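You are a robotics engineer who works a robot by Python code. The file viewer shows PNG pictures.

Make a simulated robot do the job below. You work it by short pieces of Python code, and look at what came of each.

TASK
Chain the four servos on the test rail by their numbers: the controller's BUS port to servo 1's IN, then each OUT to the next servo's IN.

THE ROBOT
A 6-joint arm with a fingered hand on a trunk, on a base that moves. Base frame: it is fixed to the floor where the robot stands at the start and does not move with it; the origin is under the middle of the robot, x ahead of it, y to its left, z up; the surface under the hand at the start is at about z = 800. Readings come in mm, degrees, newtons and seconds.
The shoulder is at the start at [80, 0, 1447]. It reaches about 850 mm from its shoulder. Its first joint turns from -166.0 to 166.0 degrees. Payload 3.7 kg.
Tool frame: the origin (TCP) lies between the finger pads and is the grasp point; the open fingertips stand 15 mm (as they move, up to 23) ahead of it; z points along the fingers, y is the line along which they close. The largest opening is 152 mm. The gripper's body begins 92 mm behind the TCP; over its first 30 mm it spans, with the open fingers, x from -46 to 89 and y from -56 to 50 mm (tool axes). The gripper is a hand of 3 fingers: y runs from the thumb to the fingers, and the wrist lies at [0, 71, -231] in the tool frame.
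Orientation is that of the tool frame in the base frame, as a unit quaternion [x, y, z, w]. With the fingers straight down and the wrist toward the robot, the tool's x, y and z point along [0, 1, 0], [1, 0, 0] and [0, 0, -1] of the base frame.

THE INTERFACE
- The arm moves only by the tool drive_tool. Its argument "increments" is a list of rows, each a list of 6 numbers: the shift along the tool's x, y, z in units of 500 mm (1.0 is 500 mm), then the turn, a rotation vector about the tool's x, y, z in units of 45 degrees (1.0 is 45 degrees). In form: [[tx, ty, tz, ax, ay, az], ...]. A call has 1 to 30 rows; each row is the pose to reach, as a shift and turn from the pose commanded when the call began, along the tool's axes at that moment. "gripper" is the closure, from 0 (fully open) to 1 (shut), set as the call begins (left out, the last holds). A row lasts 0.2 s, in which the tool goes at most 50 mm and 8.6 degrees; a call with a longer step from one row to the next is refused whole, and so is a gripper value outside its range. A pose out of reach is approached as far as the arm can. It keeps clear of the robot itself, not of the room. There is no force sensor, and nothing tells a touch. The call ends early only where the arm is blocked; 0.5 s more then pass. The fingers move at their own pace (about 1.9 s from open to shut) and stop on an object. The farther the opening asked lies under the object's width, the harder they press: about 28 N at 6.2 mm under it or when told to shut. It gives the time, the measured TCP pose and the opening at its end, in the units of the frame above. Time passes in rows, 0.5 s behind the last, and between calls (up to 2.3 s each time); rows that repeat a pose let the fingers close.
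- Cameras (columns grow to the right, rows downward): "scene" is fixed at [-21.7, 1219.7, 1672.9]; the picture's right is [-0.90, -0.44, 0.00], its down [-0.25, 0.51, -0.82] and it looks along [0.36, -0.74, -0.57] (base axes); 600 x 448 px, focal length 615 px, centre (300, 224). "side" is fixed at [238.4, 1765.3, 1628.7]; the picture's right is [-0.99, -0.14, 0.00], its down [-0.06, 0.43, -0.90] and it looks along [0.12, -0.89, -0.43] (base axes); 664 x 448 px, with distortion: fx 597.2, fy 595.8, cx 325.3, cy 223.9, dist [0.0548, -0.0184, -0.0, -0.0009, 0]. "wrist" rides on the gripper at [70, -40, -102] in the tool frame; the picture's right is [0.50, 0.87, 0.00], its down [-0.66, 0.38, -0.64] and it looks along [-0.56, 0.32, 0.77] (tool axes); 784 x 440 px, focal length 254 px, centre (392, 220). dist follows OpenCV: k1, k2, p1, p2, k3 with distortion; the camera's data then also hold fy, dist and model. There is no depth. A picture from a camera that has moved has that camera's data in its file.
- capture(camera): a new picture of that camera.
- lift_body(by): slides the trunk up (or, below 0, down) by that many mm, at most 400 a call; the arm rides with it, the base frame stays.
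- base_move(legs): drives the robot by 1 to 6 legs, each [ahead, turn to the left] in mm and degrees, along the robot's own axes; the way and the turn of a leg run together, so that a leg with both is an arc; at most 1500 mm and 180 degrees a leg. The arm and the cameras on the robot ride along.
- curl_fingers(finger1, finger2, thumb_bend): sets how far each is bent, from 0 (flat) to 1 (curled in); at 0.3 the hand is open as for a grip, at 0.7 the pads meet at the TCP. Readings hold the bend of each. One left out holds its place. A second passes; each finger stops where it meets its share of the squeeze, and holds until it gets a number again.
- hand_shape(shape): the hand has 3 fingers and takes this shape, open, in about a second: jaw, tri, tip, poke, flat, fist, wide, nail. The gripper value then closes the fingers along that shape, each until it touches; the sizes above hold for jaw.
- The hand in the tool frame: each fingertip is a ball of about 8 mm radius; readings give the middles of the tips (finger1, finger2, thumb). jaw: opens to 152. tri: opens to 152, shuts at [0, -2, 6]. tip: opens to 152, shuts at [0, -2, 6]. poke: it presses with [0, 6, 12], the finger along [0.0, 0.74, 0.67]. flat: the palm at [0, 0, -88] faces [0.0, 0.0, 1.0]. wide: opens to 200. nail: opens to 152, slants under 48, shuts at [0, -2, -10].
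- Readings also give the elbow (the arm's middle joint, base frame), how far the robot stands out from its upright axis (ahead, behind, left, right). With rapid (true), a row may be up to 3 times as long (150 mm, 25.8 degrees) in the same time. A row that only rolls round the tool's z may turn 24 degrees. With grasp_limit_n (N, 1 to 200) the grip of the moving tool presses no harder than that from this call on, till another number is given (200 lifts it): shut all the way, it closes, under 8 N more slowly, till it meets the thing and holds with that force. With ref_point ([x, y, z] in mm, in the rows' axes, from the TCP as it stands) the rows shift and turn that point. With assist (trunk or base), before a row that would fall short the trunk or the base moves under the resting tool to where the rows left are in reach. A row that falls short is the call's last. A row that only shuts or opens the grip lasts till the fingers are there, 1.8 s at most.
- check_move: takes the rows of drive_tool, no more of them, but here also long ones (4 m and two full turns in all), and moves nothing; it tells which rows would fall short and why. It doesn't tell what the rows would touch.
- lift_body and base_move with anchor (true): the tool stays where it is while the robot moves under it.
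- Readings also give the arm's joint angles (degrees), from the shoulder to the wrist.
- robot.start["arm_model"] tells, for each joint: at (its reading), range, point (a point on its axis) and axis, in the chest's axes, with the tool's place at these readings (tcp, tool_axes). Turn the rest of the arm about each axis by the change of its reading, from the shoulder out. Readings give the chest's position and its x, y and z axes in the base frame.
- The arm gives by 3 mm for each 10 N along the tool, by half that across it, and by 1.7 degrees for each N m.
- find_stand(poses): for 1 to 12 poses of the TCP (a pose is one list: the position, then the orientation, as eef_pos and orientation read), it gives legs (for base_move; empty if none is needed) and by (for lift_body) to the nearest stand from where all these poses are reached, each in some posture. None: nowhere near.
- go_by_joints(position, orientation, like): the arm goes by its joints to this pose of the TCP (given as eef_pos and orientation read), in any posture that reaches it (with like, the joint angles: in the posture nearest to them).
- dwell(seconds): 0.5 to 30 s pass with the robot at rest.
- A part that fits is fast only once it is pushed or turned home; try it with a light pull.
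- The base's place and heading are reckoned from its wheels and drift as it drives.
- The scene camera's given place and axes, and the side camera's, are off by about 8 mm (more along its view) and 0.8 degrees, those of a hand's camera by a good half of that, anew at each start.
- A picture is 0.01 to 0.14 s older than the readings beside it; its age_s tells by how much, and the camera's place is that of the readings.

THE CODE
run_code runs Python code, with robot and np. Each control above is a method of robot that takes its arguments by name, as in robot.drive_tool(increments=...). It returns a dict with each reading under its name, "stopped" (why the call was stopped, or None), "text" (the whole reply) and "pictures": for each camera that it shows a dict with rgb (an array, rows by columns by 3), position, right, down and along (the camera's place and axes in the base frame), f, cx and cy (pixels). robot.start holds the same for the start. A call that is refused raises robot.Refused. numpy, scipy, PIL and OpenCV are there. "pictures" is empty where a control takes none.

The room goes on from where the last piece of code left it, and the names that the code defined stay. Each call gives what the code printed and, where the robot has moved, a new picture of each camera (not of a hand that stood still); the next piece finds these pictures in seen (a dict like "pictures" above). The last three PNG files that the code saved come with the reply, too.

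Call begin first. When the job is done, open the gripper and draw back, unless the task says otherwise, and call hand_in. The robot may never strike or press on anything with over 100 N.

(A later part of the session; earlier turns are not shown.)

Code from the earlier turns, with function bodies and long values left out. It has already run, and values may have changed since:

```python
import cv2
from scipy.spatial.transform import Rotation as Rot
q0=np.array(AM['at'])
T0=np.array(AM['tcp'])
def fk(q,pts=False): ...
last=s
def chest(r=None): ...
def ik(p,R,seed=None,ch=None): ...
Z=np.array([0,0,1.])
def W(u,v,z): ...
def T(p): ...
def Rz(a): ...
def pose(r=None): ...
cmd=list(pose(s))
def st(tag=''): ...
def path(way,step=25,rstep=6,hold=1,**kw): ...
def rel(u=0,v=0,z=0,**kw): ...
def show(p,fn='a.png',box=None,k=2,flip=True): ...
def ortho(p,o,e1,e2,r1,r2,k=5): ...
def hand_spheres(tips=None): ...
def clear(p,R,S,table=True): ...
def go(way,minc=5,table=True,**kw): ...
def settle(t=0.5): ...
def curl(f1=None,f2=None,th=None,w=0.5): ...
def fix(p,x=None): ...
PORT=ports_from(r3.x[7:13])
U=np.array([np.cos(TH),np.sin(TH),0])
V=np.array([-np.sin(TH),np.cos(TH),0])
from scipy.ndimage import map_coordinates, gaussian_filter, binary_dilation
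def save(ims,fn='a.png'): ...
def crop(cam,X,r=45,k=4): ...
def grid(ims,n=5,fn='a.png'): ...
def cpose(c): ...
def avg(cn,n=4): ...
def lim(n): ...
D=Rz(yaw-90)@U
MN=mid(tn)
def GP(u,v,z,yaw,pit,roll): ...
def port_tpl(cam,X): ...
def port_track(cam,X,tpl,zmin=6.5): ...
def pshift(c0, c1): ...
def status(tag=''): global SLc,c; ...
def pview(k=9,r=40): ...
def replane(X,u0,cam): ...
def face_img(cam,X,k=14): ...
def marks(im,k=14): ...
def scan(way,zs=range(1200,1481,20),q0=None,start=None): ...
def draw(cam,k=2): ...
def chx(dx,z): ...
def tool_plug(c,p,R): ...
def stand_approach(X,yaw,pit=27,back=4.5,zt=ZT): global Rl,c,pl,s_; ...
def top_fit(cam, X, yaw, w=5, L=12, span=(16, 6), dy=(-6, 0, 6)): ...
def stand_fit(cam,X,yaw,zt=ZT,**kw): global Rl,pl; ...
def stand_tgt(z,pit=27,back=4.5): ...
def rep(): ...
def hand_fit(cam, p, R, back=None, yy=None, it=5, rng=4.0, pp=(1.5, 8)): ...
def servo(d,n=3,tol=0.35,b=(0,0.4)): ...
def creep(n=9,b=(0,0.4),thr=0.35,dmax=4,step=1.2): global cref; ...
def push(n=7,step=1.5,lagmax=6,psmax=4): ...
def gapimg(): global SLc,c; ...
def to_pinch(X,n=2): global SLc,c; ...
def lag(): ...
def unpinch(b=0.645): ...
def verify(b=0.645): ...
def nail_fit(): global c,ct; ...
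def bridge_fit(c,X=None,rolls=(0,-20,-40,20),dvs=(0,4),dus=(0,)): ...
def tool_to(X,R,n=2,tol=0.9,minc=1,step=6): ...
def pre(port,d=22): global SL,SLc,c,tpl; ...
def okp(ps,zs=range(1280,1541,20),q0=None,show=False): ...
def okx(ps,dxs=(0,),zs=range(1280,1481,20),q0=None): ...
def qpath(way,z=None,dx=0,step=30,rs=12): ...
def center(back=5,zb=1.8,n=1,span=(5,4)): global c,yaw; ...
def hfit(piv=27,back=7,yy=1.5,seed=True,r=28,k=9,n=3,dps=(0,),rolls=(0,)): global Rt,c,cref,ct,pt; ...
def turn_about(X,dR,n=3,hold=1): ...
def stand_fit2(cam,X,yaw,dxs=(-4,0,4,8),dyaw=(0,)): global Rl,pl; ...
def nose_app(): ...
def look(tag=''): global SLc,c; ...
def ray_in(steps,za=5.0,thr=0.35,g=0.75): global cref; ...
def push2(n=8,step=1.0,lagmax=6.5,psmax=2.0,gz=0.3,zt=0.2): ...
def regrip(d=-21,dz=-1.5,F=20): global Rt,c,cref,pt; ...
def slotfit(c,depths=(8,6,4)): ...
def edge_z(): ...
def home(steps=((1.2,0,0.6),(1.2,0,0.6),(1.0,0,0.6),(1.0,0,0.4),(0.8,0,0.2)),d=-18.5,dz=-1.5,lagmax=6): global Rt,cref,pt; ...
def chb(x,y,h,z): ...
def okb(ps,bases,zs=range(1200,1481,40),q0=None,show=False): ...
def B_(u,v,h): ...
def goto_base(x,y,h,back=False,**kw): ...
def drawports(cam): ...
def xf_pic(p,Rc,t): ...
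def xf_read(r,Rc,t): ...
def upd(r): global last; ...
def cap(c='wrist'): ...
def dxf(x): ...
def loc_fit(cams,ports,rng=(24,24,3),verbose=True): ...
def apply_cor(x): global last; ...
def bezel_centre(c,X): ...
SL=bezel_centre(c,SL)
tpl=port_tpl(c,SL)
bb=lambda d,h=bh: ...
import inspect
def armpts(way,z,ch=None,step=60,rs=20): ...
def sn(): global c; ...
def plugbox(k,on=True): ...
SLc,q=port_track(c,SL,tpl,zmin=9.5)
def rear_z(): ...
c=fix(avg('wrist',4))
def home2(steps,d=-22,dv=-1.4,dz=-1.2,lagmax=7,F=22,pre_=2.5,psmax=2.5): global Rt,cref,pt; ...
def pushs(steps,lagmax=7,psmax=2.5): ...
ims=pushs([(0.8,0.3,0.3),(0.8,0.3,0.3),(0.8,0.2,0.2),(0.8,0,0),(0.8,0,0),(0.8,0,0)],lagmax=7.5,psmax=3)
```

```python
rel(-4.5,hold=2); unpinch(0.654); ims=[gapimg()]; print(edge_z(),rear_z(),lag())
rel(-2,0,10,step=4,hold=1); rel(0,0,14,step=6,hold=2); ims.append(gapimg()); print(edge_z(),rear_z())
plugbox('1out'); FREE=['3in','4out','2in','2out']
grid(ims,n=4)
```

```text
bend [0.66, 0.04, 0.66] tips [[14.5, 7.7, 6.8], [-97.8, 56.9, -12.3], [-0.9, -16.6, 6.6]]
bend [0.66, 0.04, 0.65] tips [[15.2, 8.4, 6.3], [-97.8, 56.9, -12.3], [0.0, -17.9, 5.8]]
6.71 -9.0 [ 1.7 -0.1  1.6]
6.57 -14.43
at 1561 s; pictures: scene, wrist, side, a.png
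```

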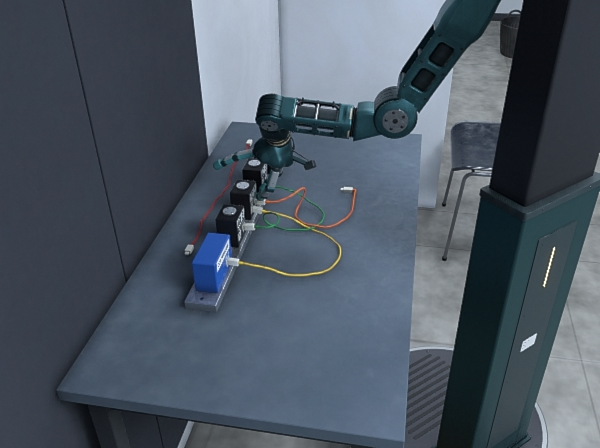

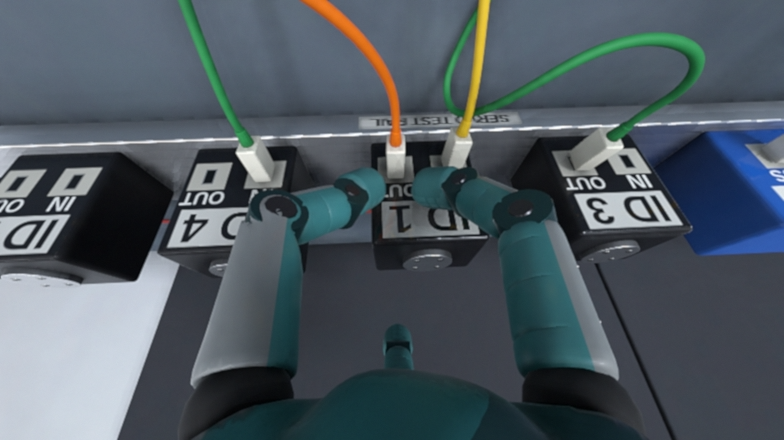

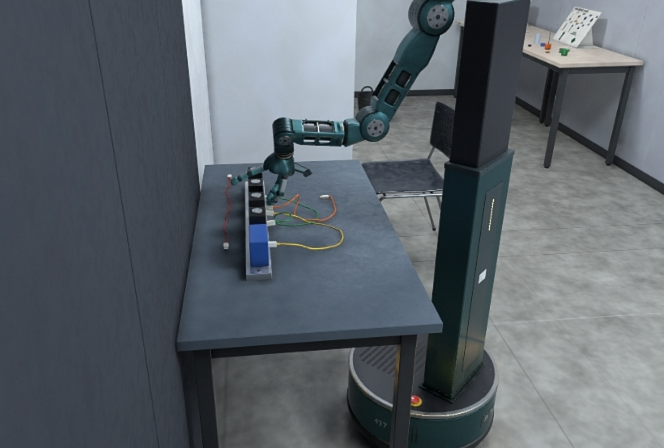

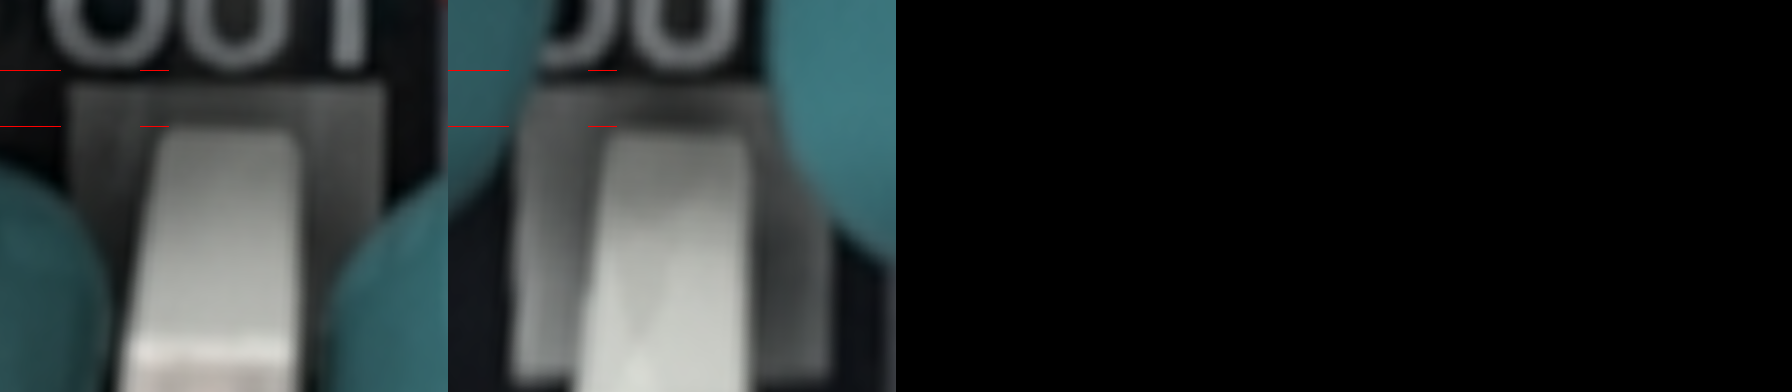

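```python
def steep(k,u=676,z=918,pit=13):
    global c
    v=T(PORT[k])[1]; go([GP(u,v,z,0,pit,0)],step=20); settle(); c=fix(avg('wrist',4))
    X=PORT[k]+1.3*U; im=ortho(c,X,-V,-Z,(-16,16),(-20,50),k=9); cam=T(c['position']-X)
    g=im.astype(float).min(2); pr=gaussian_filter(g[:,int(13.5*9):int(18.5*9)].mean(1),2); zz=20-np.arange(len(pr))/9
    sd=gaussian_filter(np.r_['1',g[:,int(7*9):int(9*9)],g[:,int(23*9):int(25*9)]].mean(1),2)
    d=np.gradient(sd); m=(zz>7)&(zz<15); zt=zz[m][np.argmax(d[m])]
    print(k,'cam',cam.round(0),'bezel top',round(zt,2)); return im,pr,zz,zt,cam
scan([GP(660,-87,918,0,18,0),GP(676,-87,918,0,13,0),GP(676,160,918,0,13,0),GP(676,-168,918,0,13,0)],zs=range(1420,1481,20))
```

```text
[(1420, 106), (1440, 115), (1460, 123), (1480, 132)]
at 1561 s; pictures: none, as the robot has not moved
```

```python
for v in (-168,-87,28,160):
    for u,z,pit in ((676,918,13),(670,915,16)):
        print(v,u,z,pit,end=' '); okp([GP(u,v,z,0,pit,0)],zs=range(1420,1481,20),q0=[-50,25,0,70,-30,-100,-50])
S=hand_spheres(); print(clear(*GP(676,-87,918,0,13,0),S),clear(*GP(670,-87,915,0,16,0),S))
```

```text
-168 676 918 13 [(1420, 99), (1440, 108), (1460, 116), (1480, 125)]
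-168 670 915 16 [(1420, 96), (1440, 104), (1460, 113), (1480, 122)]
-87 676 918 13 [(1420, 112), (1440, 120), (1460, 129), (1480, 137)]
-87 670 915 16 [(1420, 109), (1440, 117), (1460, 126), (1480, 134)]
28 676 918 13 [(1420, 140), (1440, 148), (1460, 156), (1480, 164)]
28 670 915 16 [(1420, 137), (1440, 145), (1460, 153), (1480, 161)]
160 676 918 13 [(1420, 185), (1440, 192), (1460, 199), (1480, 206)]
160 670 915 16 [(1420, 182), (1440, 189), (1460, 196), (1480, 203)]
(10.77783242459412, 'h1') (10.185994435583986, 'h1')
at 1561 s; pictures: none, as the robot has not moved
```

```python
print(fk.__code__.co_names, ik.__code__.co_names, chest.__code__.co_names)
print(robot.start['arm_model'].keys() if hasattr(robot.start['arm_model'],'keys') else robot.start['arm_model'])
print(robot.start['arm_model'].get('tool_axes'), robot.start['arm_model'].get('tcp'))
used={}
for n,f in list(globals().items()):
    if hasattr(f,'__code__') and getattr(f,'__globals__',None) is globals():
        def nm(co):
            s=set(co.co_names)
            for k in co.co_consts:
                if hasattr(k,'co_names'): s|=nm(k)
            return s
        for g in nm(f.__code__):
            if g in globals() and not callable(globals()[g]) and not inspect.ismodule(globals()[g]): used.setdefault(g,[]).append(n)
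print({k:v[:3] for k,v in used.items()})
```

```text
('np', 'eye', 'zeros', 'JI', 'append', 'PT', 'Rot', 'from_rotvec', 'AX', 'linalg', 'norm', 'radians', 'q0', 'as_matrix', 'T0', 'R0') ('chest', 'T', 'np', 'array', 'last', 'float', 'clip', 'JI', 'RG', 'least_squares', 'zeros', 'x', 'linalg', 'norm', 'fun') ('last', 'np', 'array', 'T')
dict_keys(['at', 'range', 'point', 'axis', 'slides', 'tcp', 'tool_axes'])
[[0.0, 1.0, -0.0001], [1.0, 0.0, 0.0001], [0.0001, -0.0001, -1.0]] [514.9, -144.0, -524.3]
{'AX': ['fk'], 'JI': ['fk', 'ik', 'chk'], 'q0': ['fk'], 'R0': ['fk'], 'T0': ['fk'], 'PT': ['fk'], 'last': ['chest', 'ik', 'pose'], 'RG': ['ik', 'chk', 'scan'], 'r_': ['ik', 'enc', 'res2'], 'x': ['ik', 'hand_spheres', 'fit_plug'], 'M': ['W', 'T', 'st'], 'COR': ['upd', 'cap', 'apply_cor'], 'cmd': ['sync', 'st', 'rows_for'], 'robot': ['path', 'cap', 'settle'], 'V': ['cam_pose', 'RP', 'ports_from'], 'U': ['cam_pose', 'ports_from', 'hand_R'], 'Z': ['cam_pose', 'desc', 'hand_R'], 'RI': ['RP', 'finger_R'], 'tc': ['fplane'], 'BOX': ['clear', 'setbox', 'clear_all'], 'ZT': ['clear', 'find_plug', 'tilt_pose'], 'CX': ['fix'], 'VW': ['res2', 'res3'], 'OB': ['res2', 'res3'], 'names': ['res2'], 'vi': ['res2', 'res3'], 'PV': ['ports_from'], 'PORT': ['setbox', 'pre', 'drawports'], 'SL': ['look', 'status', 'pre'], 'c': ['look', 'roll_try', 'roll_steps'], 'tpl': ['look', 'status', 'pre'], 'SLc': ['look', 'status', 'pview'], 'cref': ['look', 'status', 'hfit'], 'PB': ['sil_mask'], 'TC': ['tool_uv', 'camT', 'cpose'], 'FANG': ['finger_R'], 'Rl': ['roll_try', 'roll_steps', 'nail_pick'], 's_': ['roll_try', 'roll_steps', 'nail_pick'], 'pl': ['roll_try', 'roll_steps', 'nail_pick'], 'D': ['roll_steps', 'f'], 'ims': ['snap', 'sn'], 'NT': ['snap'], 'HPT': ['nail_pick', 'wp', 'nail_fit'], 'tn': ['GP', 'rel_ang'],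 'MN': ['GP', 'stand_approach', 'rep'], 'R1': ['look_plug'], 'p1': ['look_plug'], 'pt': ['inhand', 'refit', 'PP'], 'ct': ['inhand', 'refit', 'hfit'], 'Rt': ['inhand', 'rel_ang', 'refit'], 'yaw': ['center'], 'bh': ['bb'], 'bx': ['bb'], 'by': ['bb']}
at 1561 s; pictures: none, as the robot has not moved
```

```python
R0=np.array(robot.start['arm_model']['tool_axes']).T
print(q0,robot.start['arm_model']['at'],T0,D)
p_,R_=fk(np.array(last['joint angles'],float)); ch=chest(); print((ch[0]+ch[1]@p_-pose()[0]).round(1),np.degrees(Rot.from_matrix(ch[1]@R_@pose()[1].T).magnitude()))
KEEP={k:globals()[k] for k in 'AX JI q0 R0 T0 PT RG M V U Z RI ZT CX PB TC FANG D HPT tn MN'.split()}
def chkglob(): 
    bad=[k for k in KEEP if globals()[k] is not KEEP[k]]
    if bad: print('restoring',bad); globals().update({k:KEEP[k] for k in bad})
for v in (-168,-87,28,160):
    for u,z,pit in ((676,918,13),(670,915,16)):
        print(v,u,z,pit,end=' '); okp([GP(u,v,z,0,pit,0)],zs=range(1420,1481,20),q0=[-50,25,0,70,-30,-100,-50])
```

```text
[  15.9    48.58    0.     28.11  -11.22 -115.17  -17.13] [15.9, 48.58, 0.0, 28.11, -11.22, -115.17, -17.13] [ 514.9 -144.  -524.3] [-0.91  0.42  0.  ]
[ 1.  -1.5 -0.7] 0.11696597242510974
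-168 676 918 13 [(1420, 'ok13'), (1440, 'ok16'), (1460, 'ok20'), (1480, 'ok25')]
-168 670 915 16 [(1420, 'ok14'), (1440, 'ok17'), (1460, 'ok21'), (1480, 'ok25')]
-87 676 918 13 [(1420, 'ok7'), (1440, 'ok11'), (1460, 'ok15'), (1480, 'ok19')]
-87 670 915 16 [(1420, 'ok8'), (1440, 'ok11'), (1460, 'ok15'), (1480, 'ok19')]
28 676 918 13 [(1420, 'ok4'), (1440, 'ok8'), (1460, 'ok13'), (1480, 'ok14')]
28 670 915 16 [(1420, 'ok4'), (1440, 'ok8'), (1460, 'ok12'), (1480, 'ok17')]
160 676 918 13 [(1420, 7), (1440, 13), (1460, 19), (1480, 26)]
160 670 915 16 [(1420, 'ok5'), (1440, 5), (1460, 11), (1480, 19)]
at 1561 s; pictures: none, as the robot has not moved
```

```python
KEEP.pop('D')
go([GP(645,-87,900,0,20,0)],step=10)
out={}
for k,kw in (('1out',{}),('4in',{}),('1in',{}),('3out',{}),('bus',dict(u=668,z=915,pit=16))):
    out[k]=steep(k,**kw)
ims=[]
for k,(im,pr,zz,zt,cam) in out.items():
    im=im.copy(); 
    for z in (10.3,6.85): y=int((20-(z+zt-10.3))*9); cv2.line(im,(0,y),(50,y),(255,0,0),1)
    cv2.putText(im,k,(5,600),0,0.8,(255,255,0),2); ims.append(im)
save(ims)
```

```text
1out cam [-91.  -2. 167.] bezel top 12.44
4in cam [-90.  -2. 168.] bezel top 10.78
1in cam [-90.  -3. 167.] bezel top 11.0
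3out cam [-91.  -4. 168.] bezel top 11.22
bus cam [-103.   -3.  158.] bezel top 12.44
at 1573 s; pictures: scene, wrist, side, a.png
```

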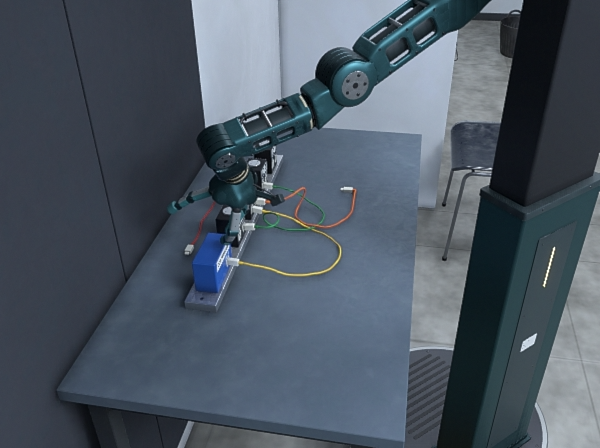

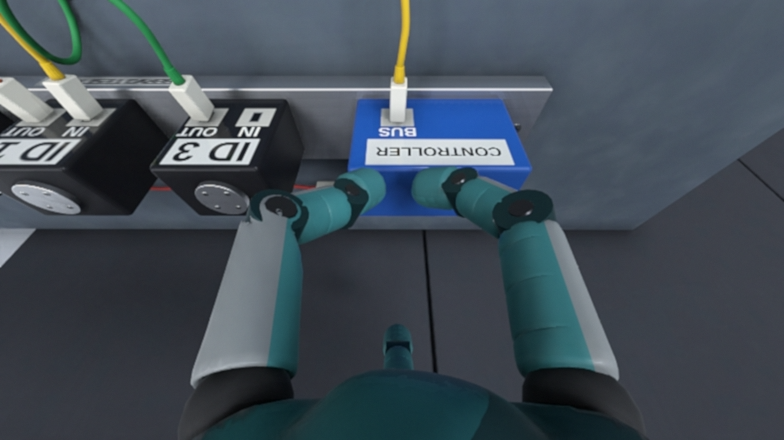

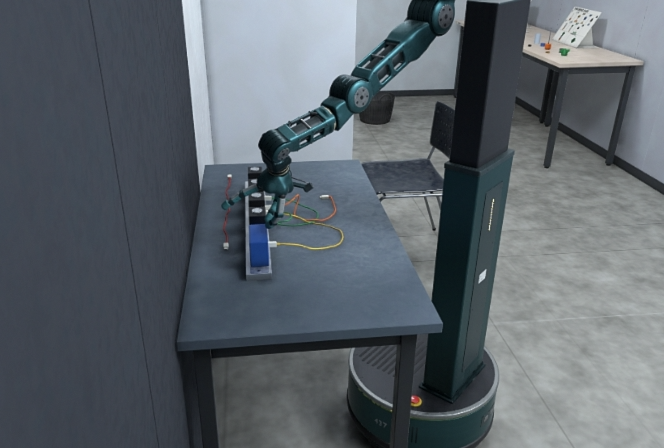

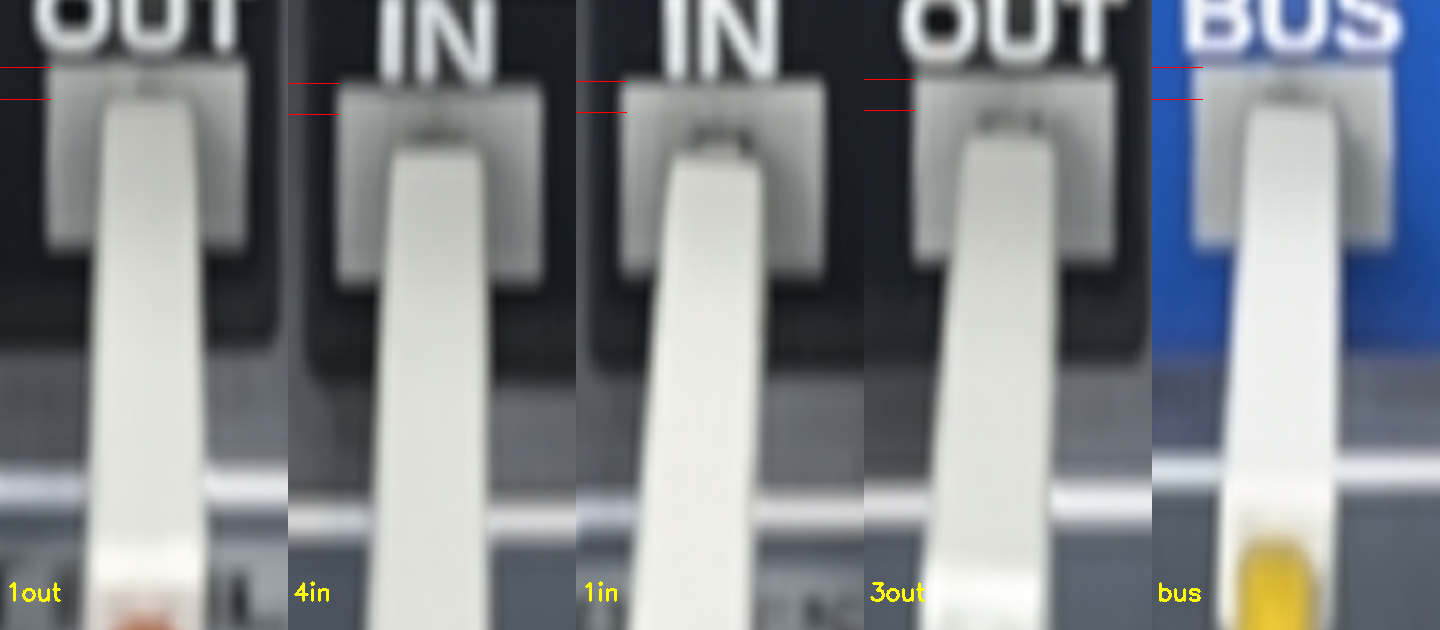

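```python
def at_port(k,d=-37,dz=2.0,roll=0):
    global c,SL,SLc,tpl
    X=PORT[k]+1.3*U; u,v,z=T(X)
    go([GP(u+d,v-1.5,z+32,0,22,roll)],step=15); settle()
    S=hand_spheres()
    path([GP(u+d,v-1.5,z+14,0,22,roll)],step=6,hold=2); c=fix(avg('wrist',2)); i1=crop(c,X,r=60,k=4)
    return i1
go([GP(650,120,915,0,20,0)],step=15)
i1=at_port('3out'); save([i1]); show(c,'b.png',k=2)
```

```text
at 1577 s; pictures: scene, wrist, side, a.png, b.png
```

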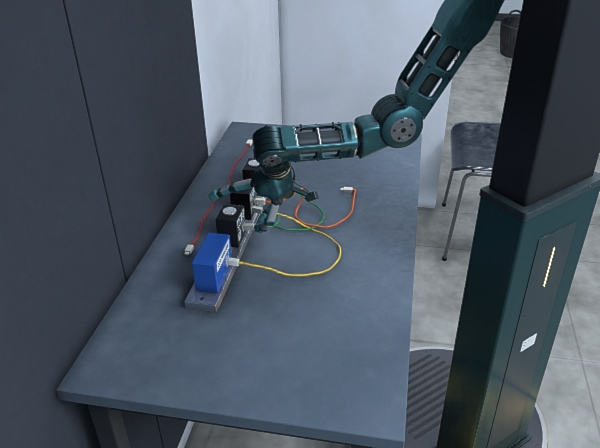

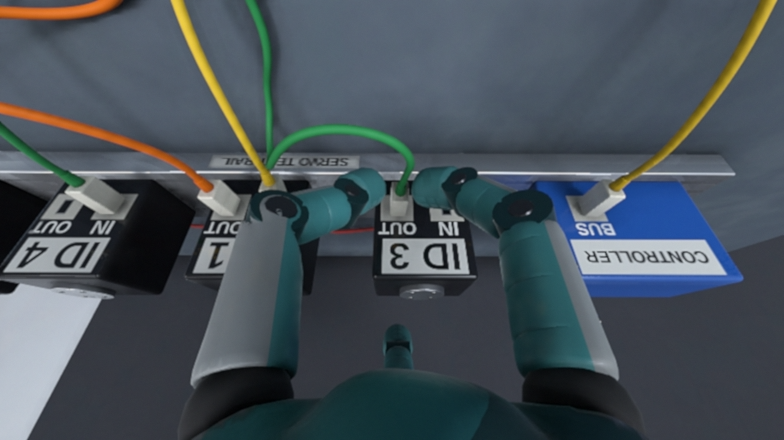

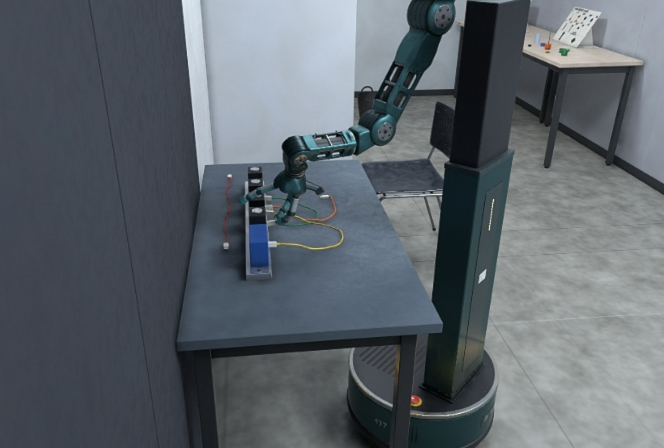

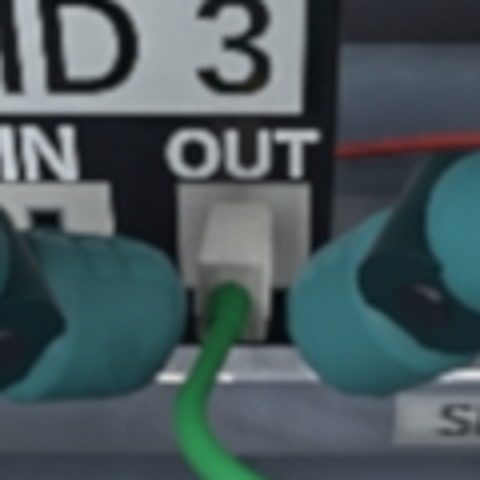

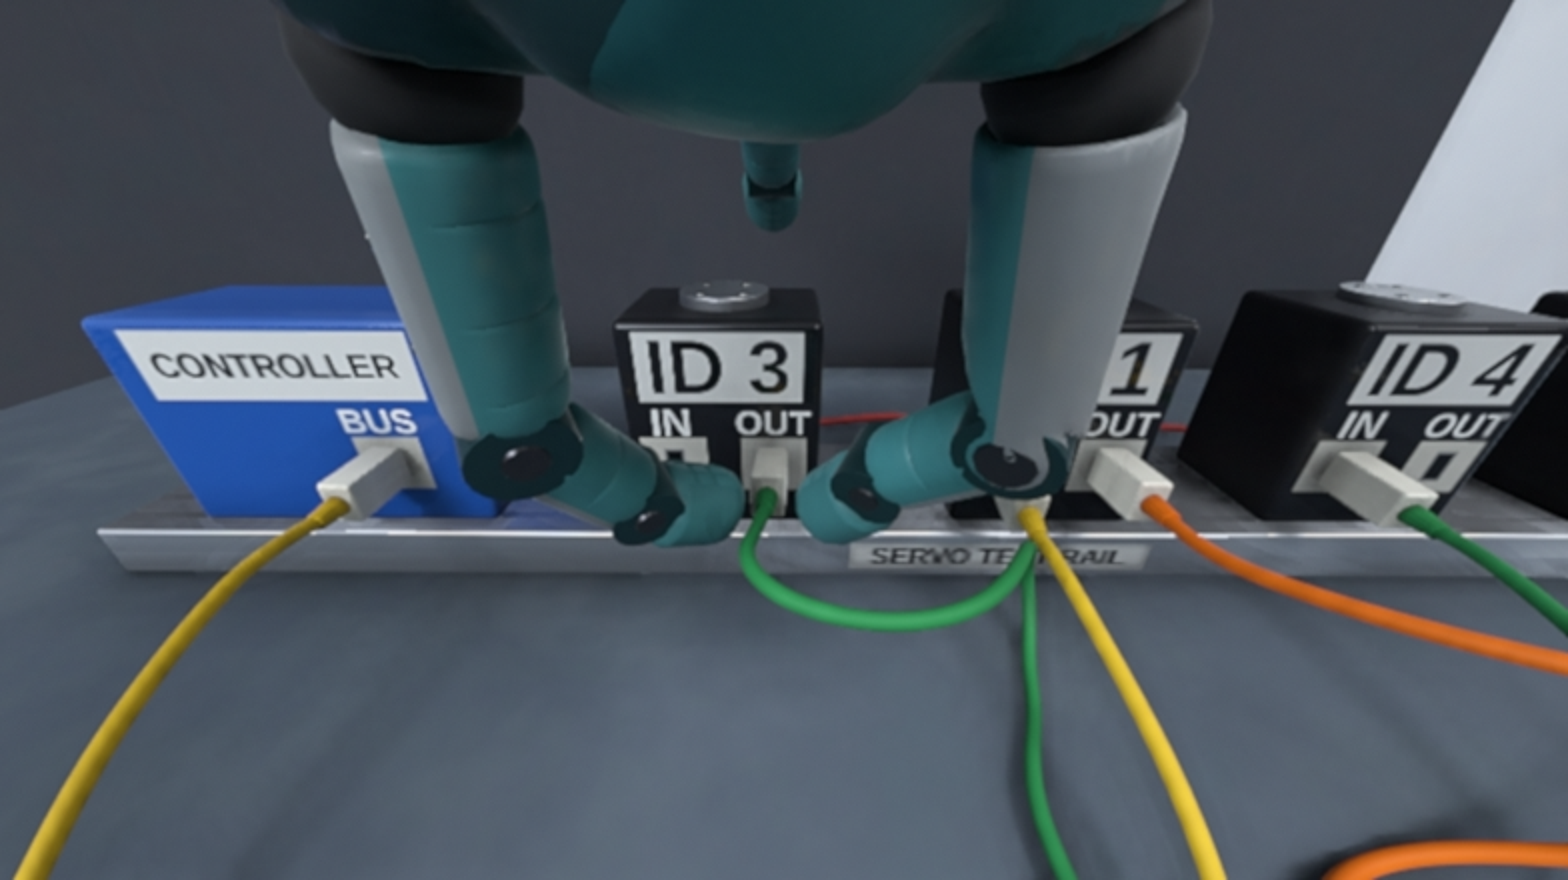

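```python
def setport(k):
    global SL,SLc,tpl,c
    c=fix(avg('wrist',3)); SL=bezel_centre(c,PORT[k]+1.3*U); SLc=SL; tpl=port_tpl(c,SL); print(T(SL).round(1))
def exp_rear(g=0):
    cam=T(c['position']-SLc); s=(cam[2]-6.7)/(-cam[0]-24-g); return round(6.7-s*(24+g),1)
setport('3out'); ims=[gapimg()]; print(edge_z(),rear_z(),exp_rear())
to_pinch(W(-37,-1.2,3.0),n=3); ims.append(gapimg()); print(edge_z(),rear_z(),exp_rear()); i2=[crop(c,SLc-20*U,r=40,k=6)]
lim(200); curl(0.675,None,0.675,w=0); c=fix(cap()); i2.append(crop(c,SLc-20*U,r=40,k=6))
curl(0.688,None,0.688,w=0); ims.append(gapimg()); i2.append(crop(c,SLc-20*U,r=40,k=6)); print(edge_z(),rear_z(),last['opening'],lag())
grid(ims,n=4); save(i2,'b.png')
```

```text
bezel 10.071428571428571 -12.142857142857142 10.071428571428571
[667.8  27.3 844.8]
6.86 -3.86 -9.3
to_pinch [  0.4  -0.  -11.2] 0.07
to_pinch [-0.8  0.5 -1.3] 0.21
to_pinch [ 0.7 -0.5  0.5] 0.13
6.71 -3.07 -7.5
bend [0.67, 0.04, 0.67] tips [[11.8, 6.8, 7.3], [-97.8, 56.9, -12.3], [-0.4, -13.6, 5.8]]
bend [0.67, 0.04, 0.68] tips [[12.4, 7.0, 6.0], [-97.8, 56.9, -12.3], [0.1, -11.8, 5.9]]
7.0 -3.07 6.8 [-0.2  1.   1.9]
at 1583 s; pictures: scene, wrist, side, a.png, b.png
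```

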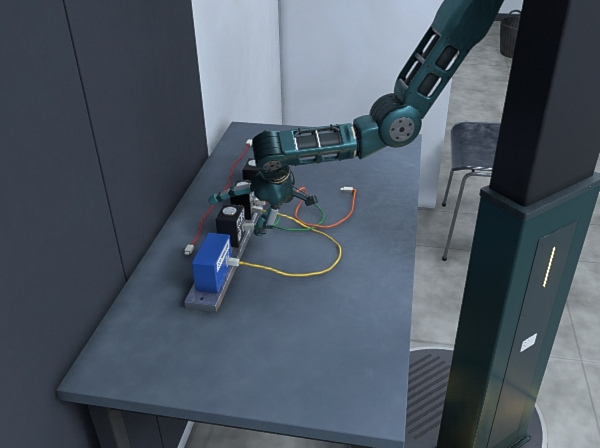

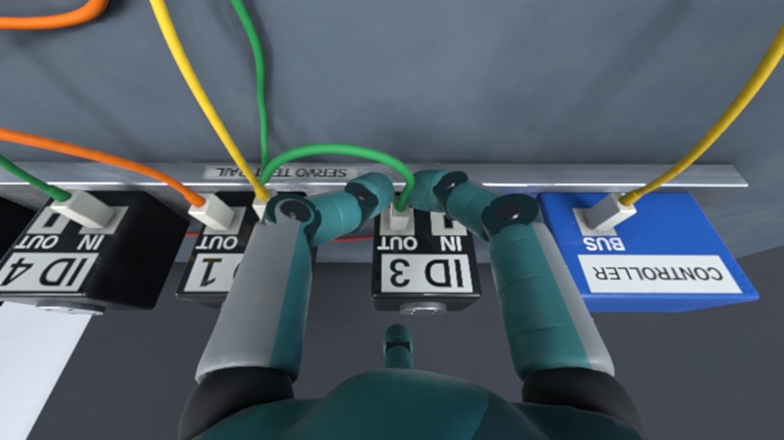

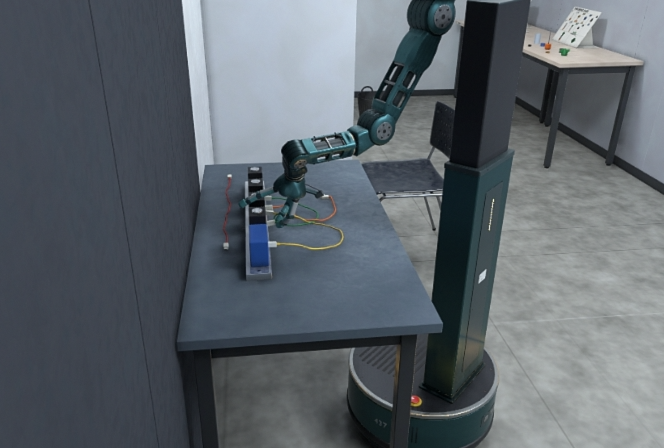

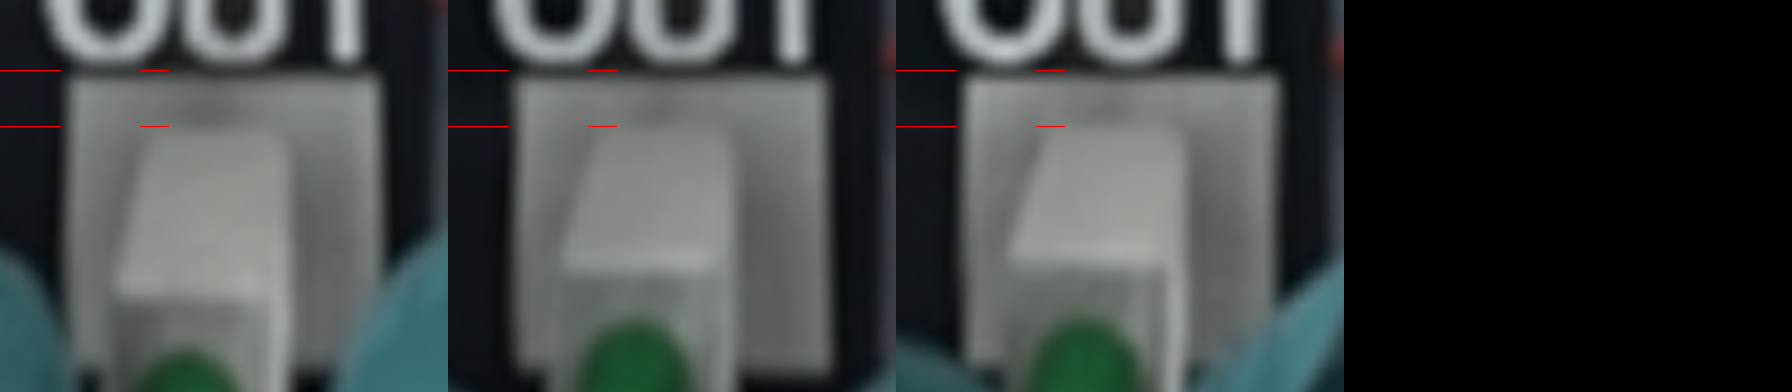

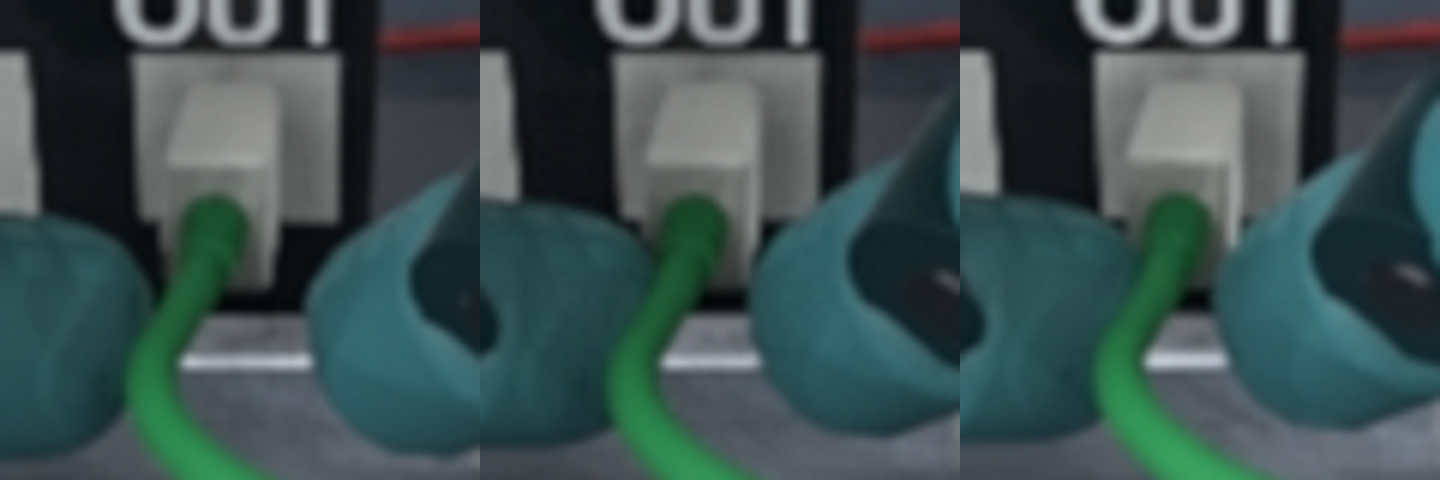

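```python
curl(0.66,None,0.66,w=0)
to_pinch(W(-36,0.8,7.5),n=3); c=fix(cap()); i2=[crop(c,SLc-20*U,r=40,k=6)]
lim(6); curl(0.71,None,0.69,w=0); ims=[gapimg()]; i2.append(crop(c,SLc-20*U,r=40,k=6)); print(edge_z(),rear_z(),last['opening'],lag())
save(i2,'b.png')
```

```text
bend [0.66, 0.04, 0.66] tips [[14.1, 7.9, 5.9], [-97.8, 56.9, -12.3], [0.9, -16.3, 6.2]]
to_pinch [-0.3  2.2  4.4] 0.13
to_pinch [ 0.7  0.8 -0.2] 0.16
to_pinch [-0.8 -1.  -0.1] 0.14
bend [0.68, 0.04, 0.69] tips [[10.1, 5.6, 6.9], [-97.8, 56.9, -12.3], [0.2, -10.1, 5.9]]
6.64 -3.07 3.6 [0.2 0.9 2.5]
at 1588 s; pictures: scene, wrist, side, b.png
```

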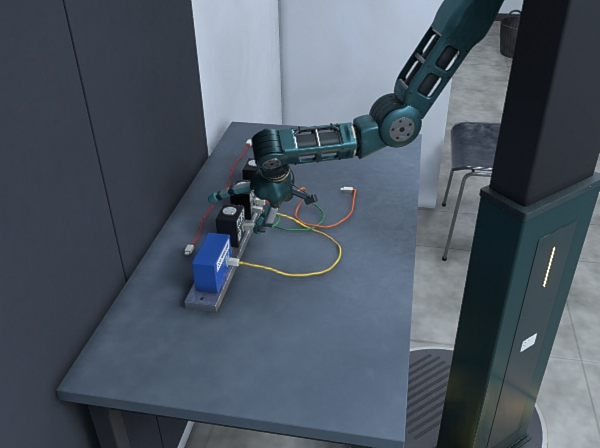

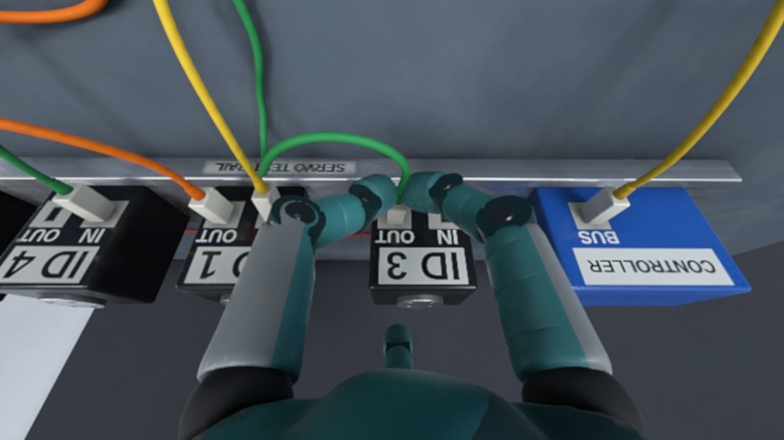

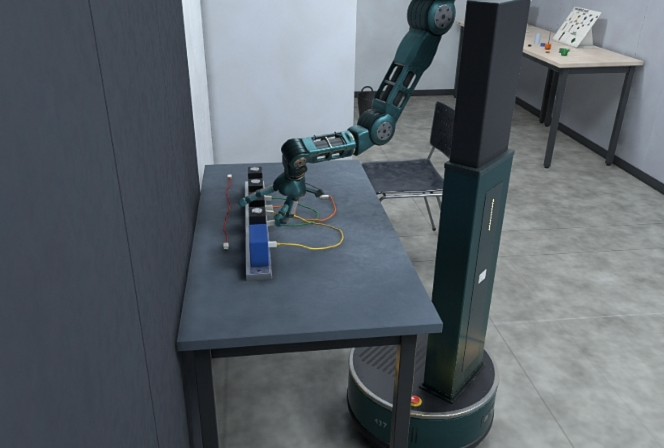

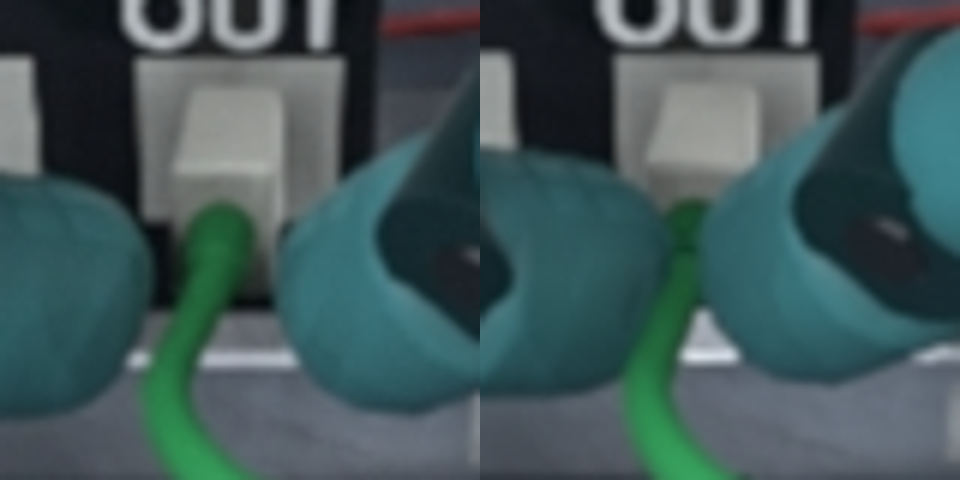

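```python
def rear_z():
    g=ortho(c,SLc,-V,-Z,(-16,16),(-16,24),k=14).astype(float).min(2); pr=gaussian_filter(g[:,int(13*14):int(17*14)].mean(1),3); z=16-np.arange(len(pr))/14
    d=-np.gradient(pr); m=(z<0)&(z>-16); 
    pk=z[m][np.argmax(pr[m])]; return round(pk,2)
def pushb(steps,lagmax=7):
    ims=[]
    for s in steps:
        rel(*s,hold=2); ims.append(gapimg()); L=(lag()+T(cpose(c)[0]-cmd[0]))/2; ph,Rh=cpose(c)
        print(s,'edge',edge_z(),'rear',rear_z(),exp_rear(),'lag',L.round(1),'pinch',T(ph+Rh@MN-SLc).round(1),last['opening'])
        if L[0]<-lagmax: break
    return ims
ims=pushb([(1,-0.4,-1),(1,-0.4,-1),(1,-0.4,-1),(1,-0.3,-0.8),(1,0,-0.5),(1,0,0),(1,0,0)],lagmax=4)
grid(ims,n=4)
```

```text
(1, -0.4, -1) edge 6.64 rear -2.36 -8.2 lag [ 0.5 -0.2  2.1] pinch [-35.8   0.2   6.9] 3.4
(1, -0.4, -1) edge 6.64 rear -2.36 -8.0 lag [-1.5 -0.6  3.2] pinch [-36.   -0.4   6.4] 3.4
(1, -0.4, -1) edge 5.93 rear -4.14 -7.6 lag [-0.9  0.4  1.1] pinch [-35.   -0.7   3.7] 3.5
(1, -0.3, -0.8) edge 5.57 rear -5.5 -7.4 lag [-2.8  0.1  1.5] pinch [-35.7  -1.1   3.3] 3.5
(1, 0, -0.5) edge 5.14 rear -5.64 -7.3 lag [-1.7  1.1  0.7] pinch [-34.1  -0.7   2.1] 3.3
(1, 0, 0) edge 5.14 rear -7.71 -7.3 lag [-2.4  0.7  0.7] pinch [-33.8  -1.    2.1] 3.3
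(1, 0, 0) edge 5.21 rear -7.36 -7.4 lag [-2.9 -0.6  0.7] pinch [-32.6  -1.4   1.7] 3.3
at 1594 s; pictures: scene, wrist, side, a.png
```

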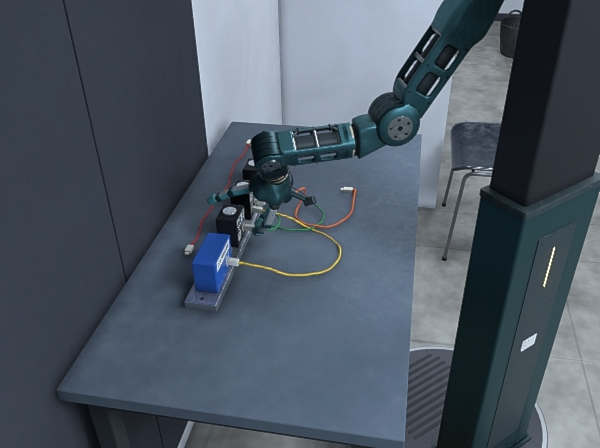

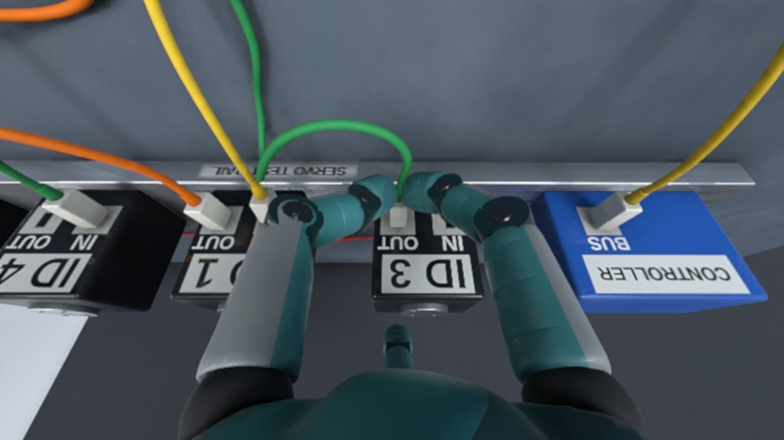

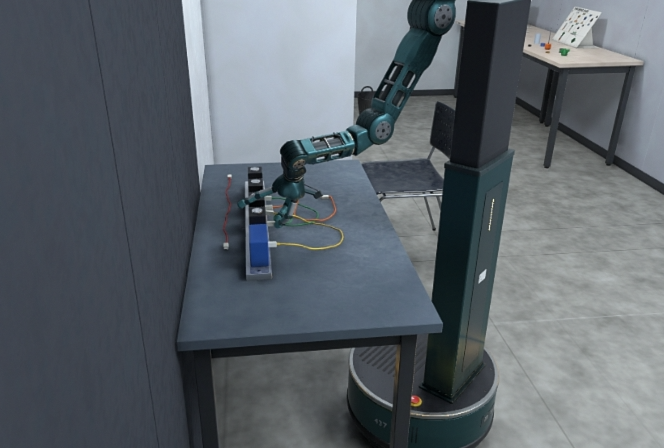

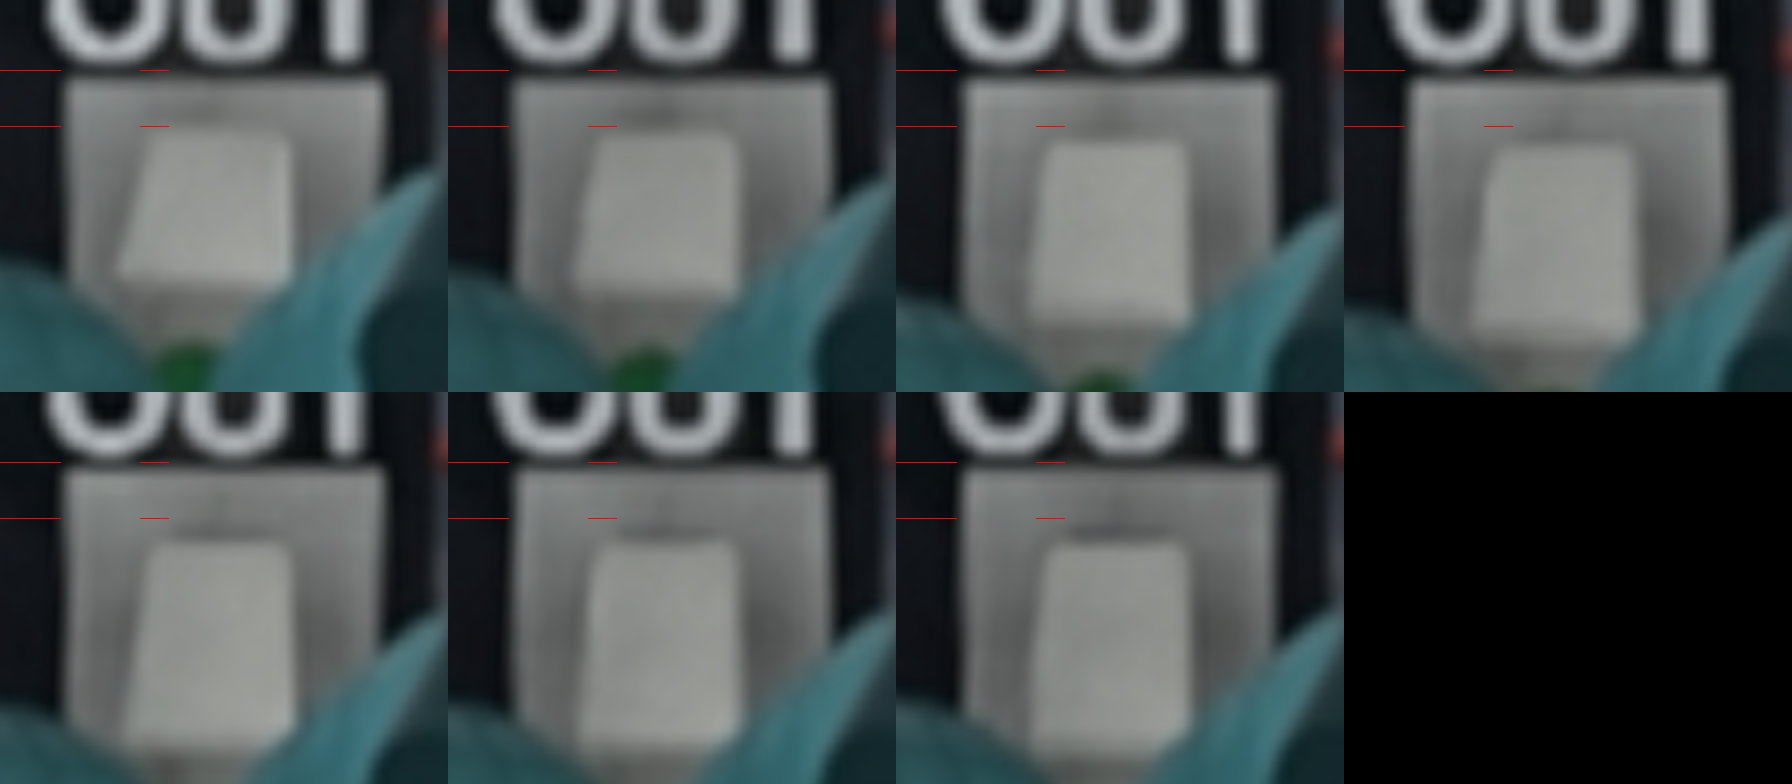

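```python
ims=pushb([(1,0,0.2),(1,0,0.1),(1,0,0),(1,0,0),(1,0,0),(1,0,0),(1,0,0),(1,0,0)],lagmax=7)
grid(ims,n=4); st()
```

```text
(1, 0, 0.2) edge 5.14 rear -4.5 -7.7 lag [-4.  -0.5  0.4] pinch [-33.1  -2.    2.9] 3.8
(1, 0, 0.1) edge 5.0 rear -5.14 -7.6 lag [-4.5 -0.2 -0.2] pinch [-32.8  -1.8   2.2] 3.8
(1, 0, 0) edge 5.57 rear -4.07 -7.9 lag [-4.5  0.2  1.5] pinch [-31.6  -1.2   2.6] 3.9
(1, 0, 0) edge 5.57 rear -4.43 -7.8 lag [-5.3 -0.2  1. ] pinch [-31.6  -1.6   2.2] 3.9
(1, 0, 0) edge 6.71 rear -3.36 -8.2 lag [-4.8 -0.6  0.6] pinch [-29.8  -1.4   2.6] 3.9
(1, 0, 0) edge 6.71 rear -3.21 -8.2 lag [-5.8 -0.8  0.6] pinch [-29.7  -1.6   2.6] 3.9
(1, 0, 0) edge 6.71 rear -3.29 -8.2 lag [-6.5 -0.9  0.5] pinch [-29.4  -1.8   2.5] 4.4
(1, 0, 0) edge 6.71 rear -6.64 -8.3 lag [-5.4  0.3  0.1] pinch [-27.6  -1.4   2.2] 5.9
 t 1600.7 T [645.15  27.97 855.9 ] err [-5.27  0.66  0.43] rerr [-0.05  0.45  0.28] open 5.9 q [-66.3  25.5   0.   61.2 -31.6 -99.3 -34.9] chest [124.75, 27.79, 1425.9]
at 1601 s; pictures: scene, wrist, side, a.png
```

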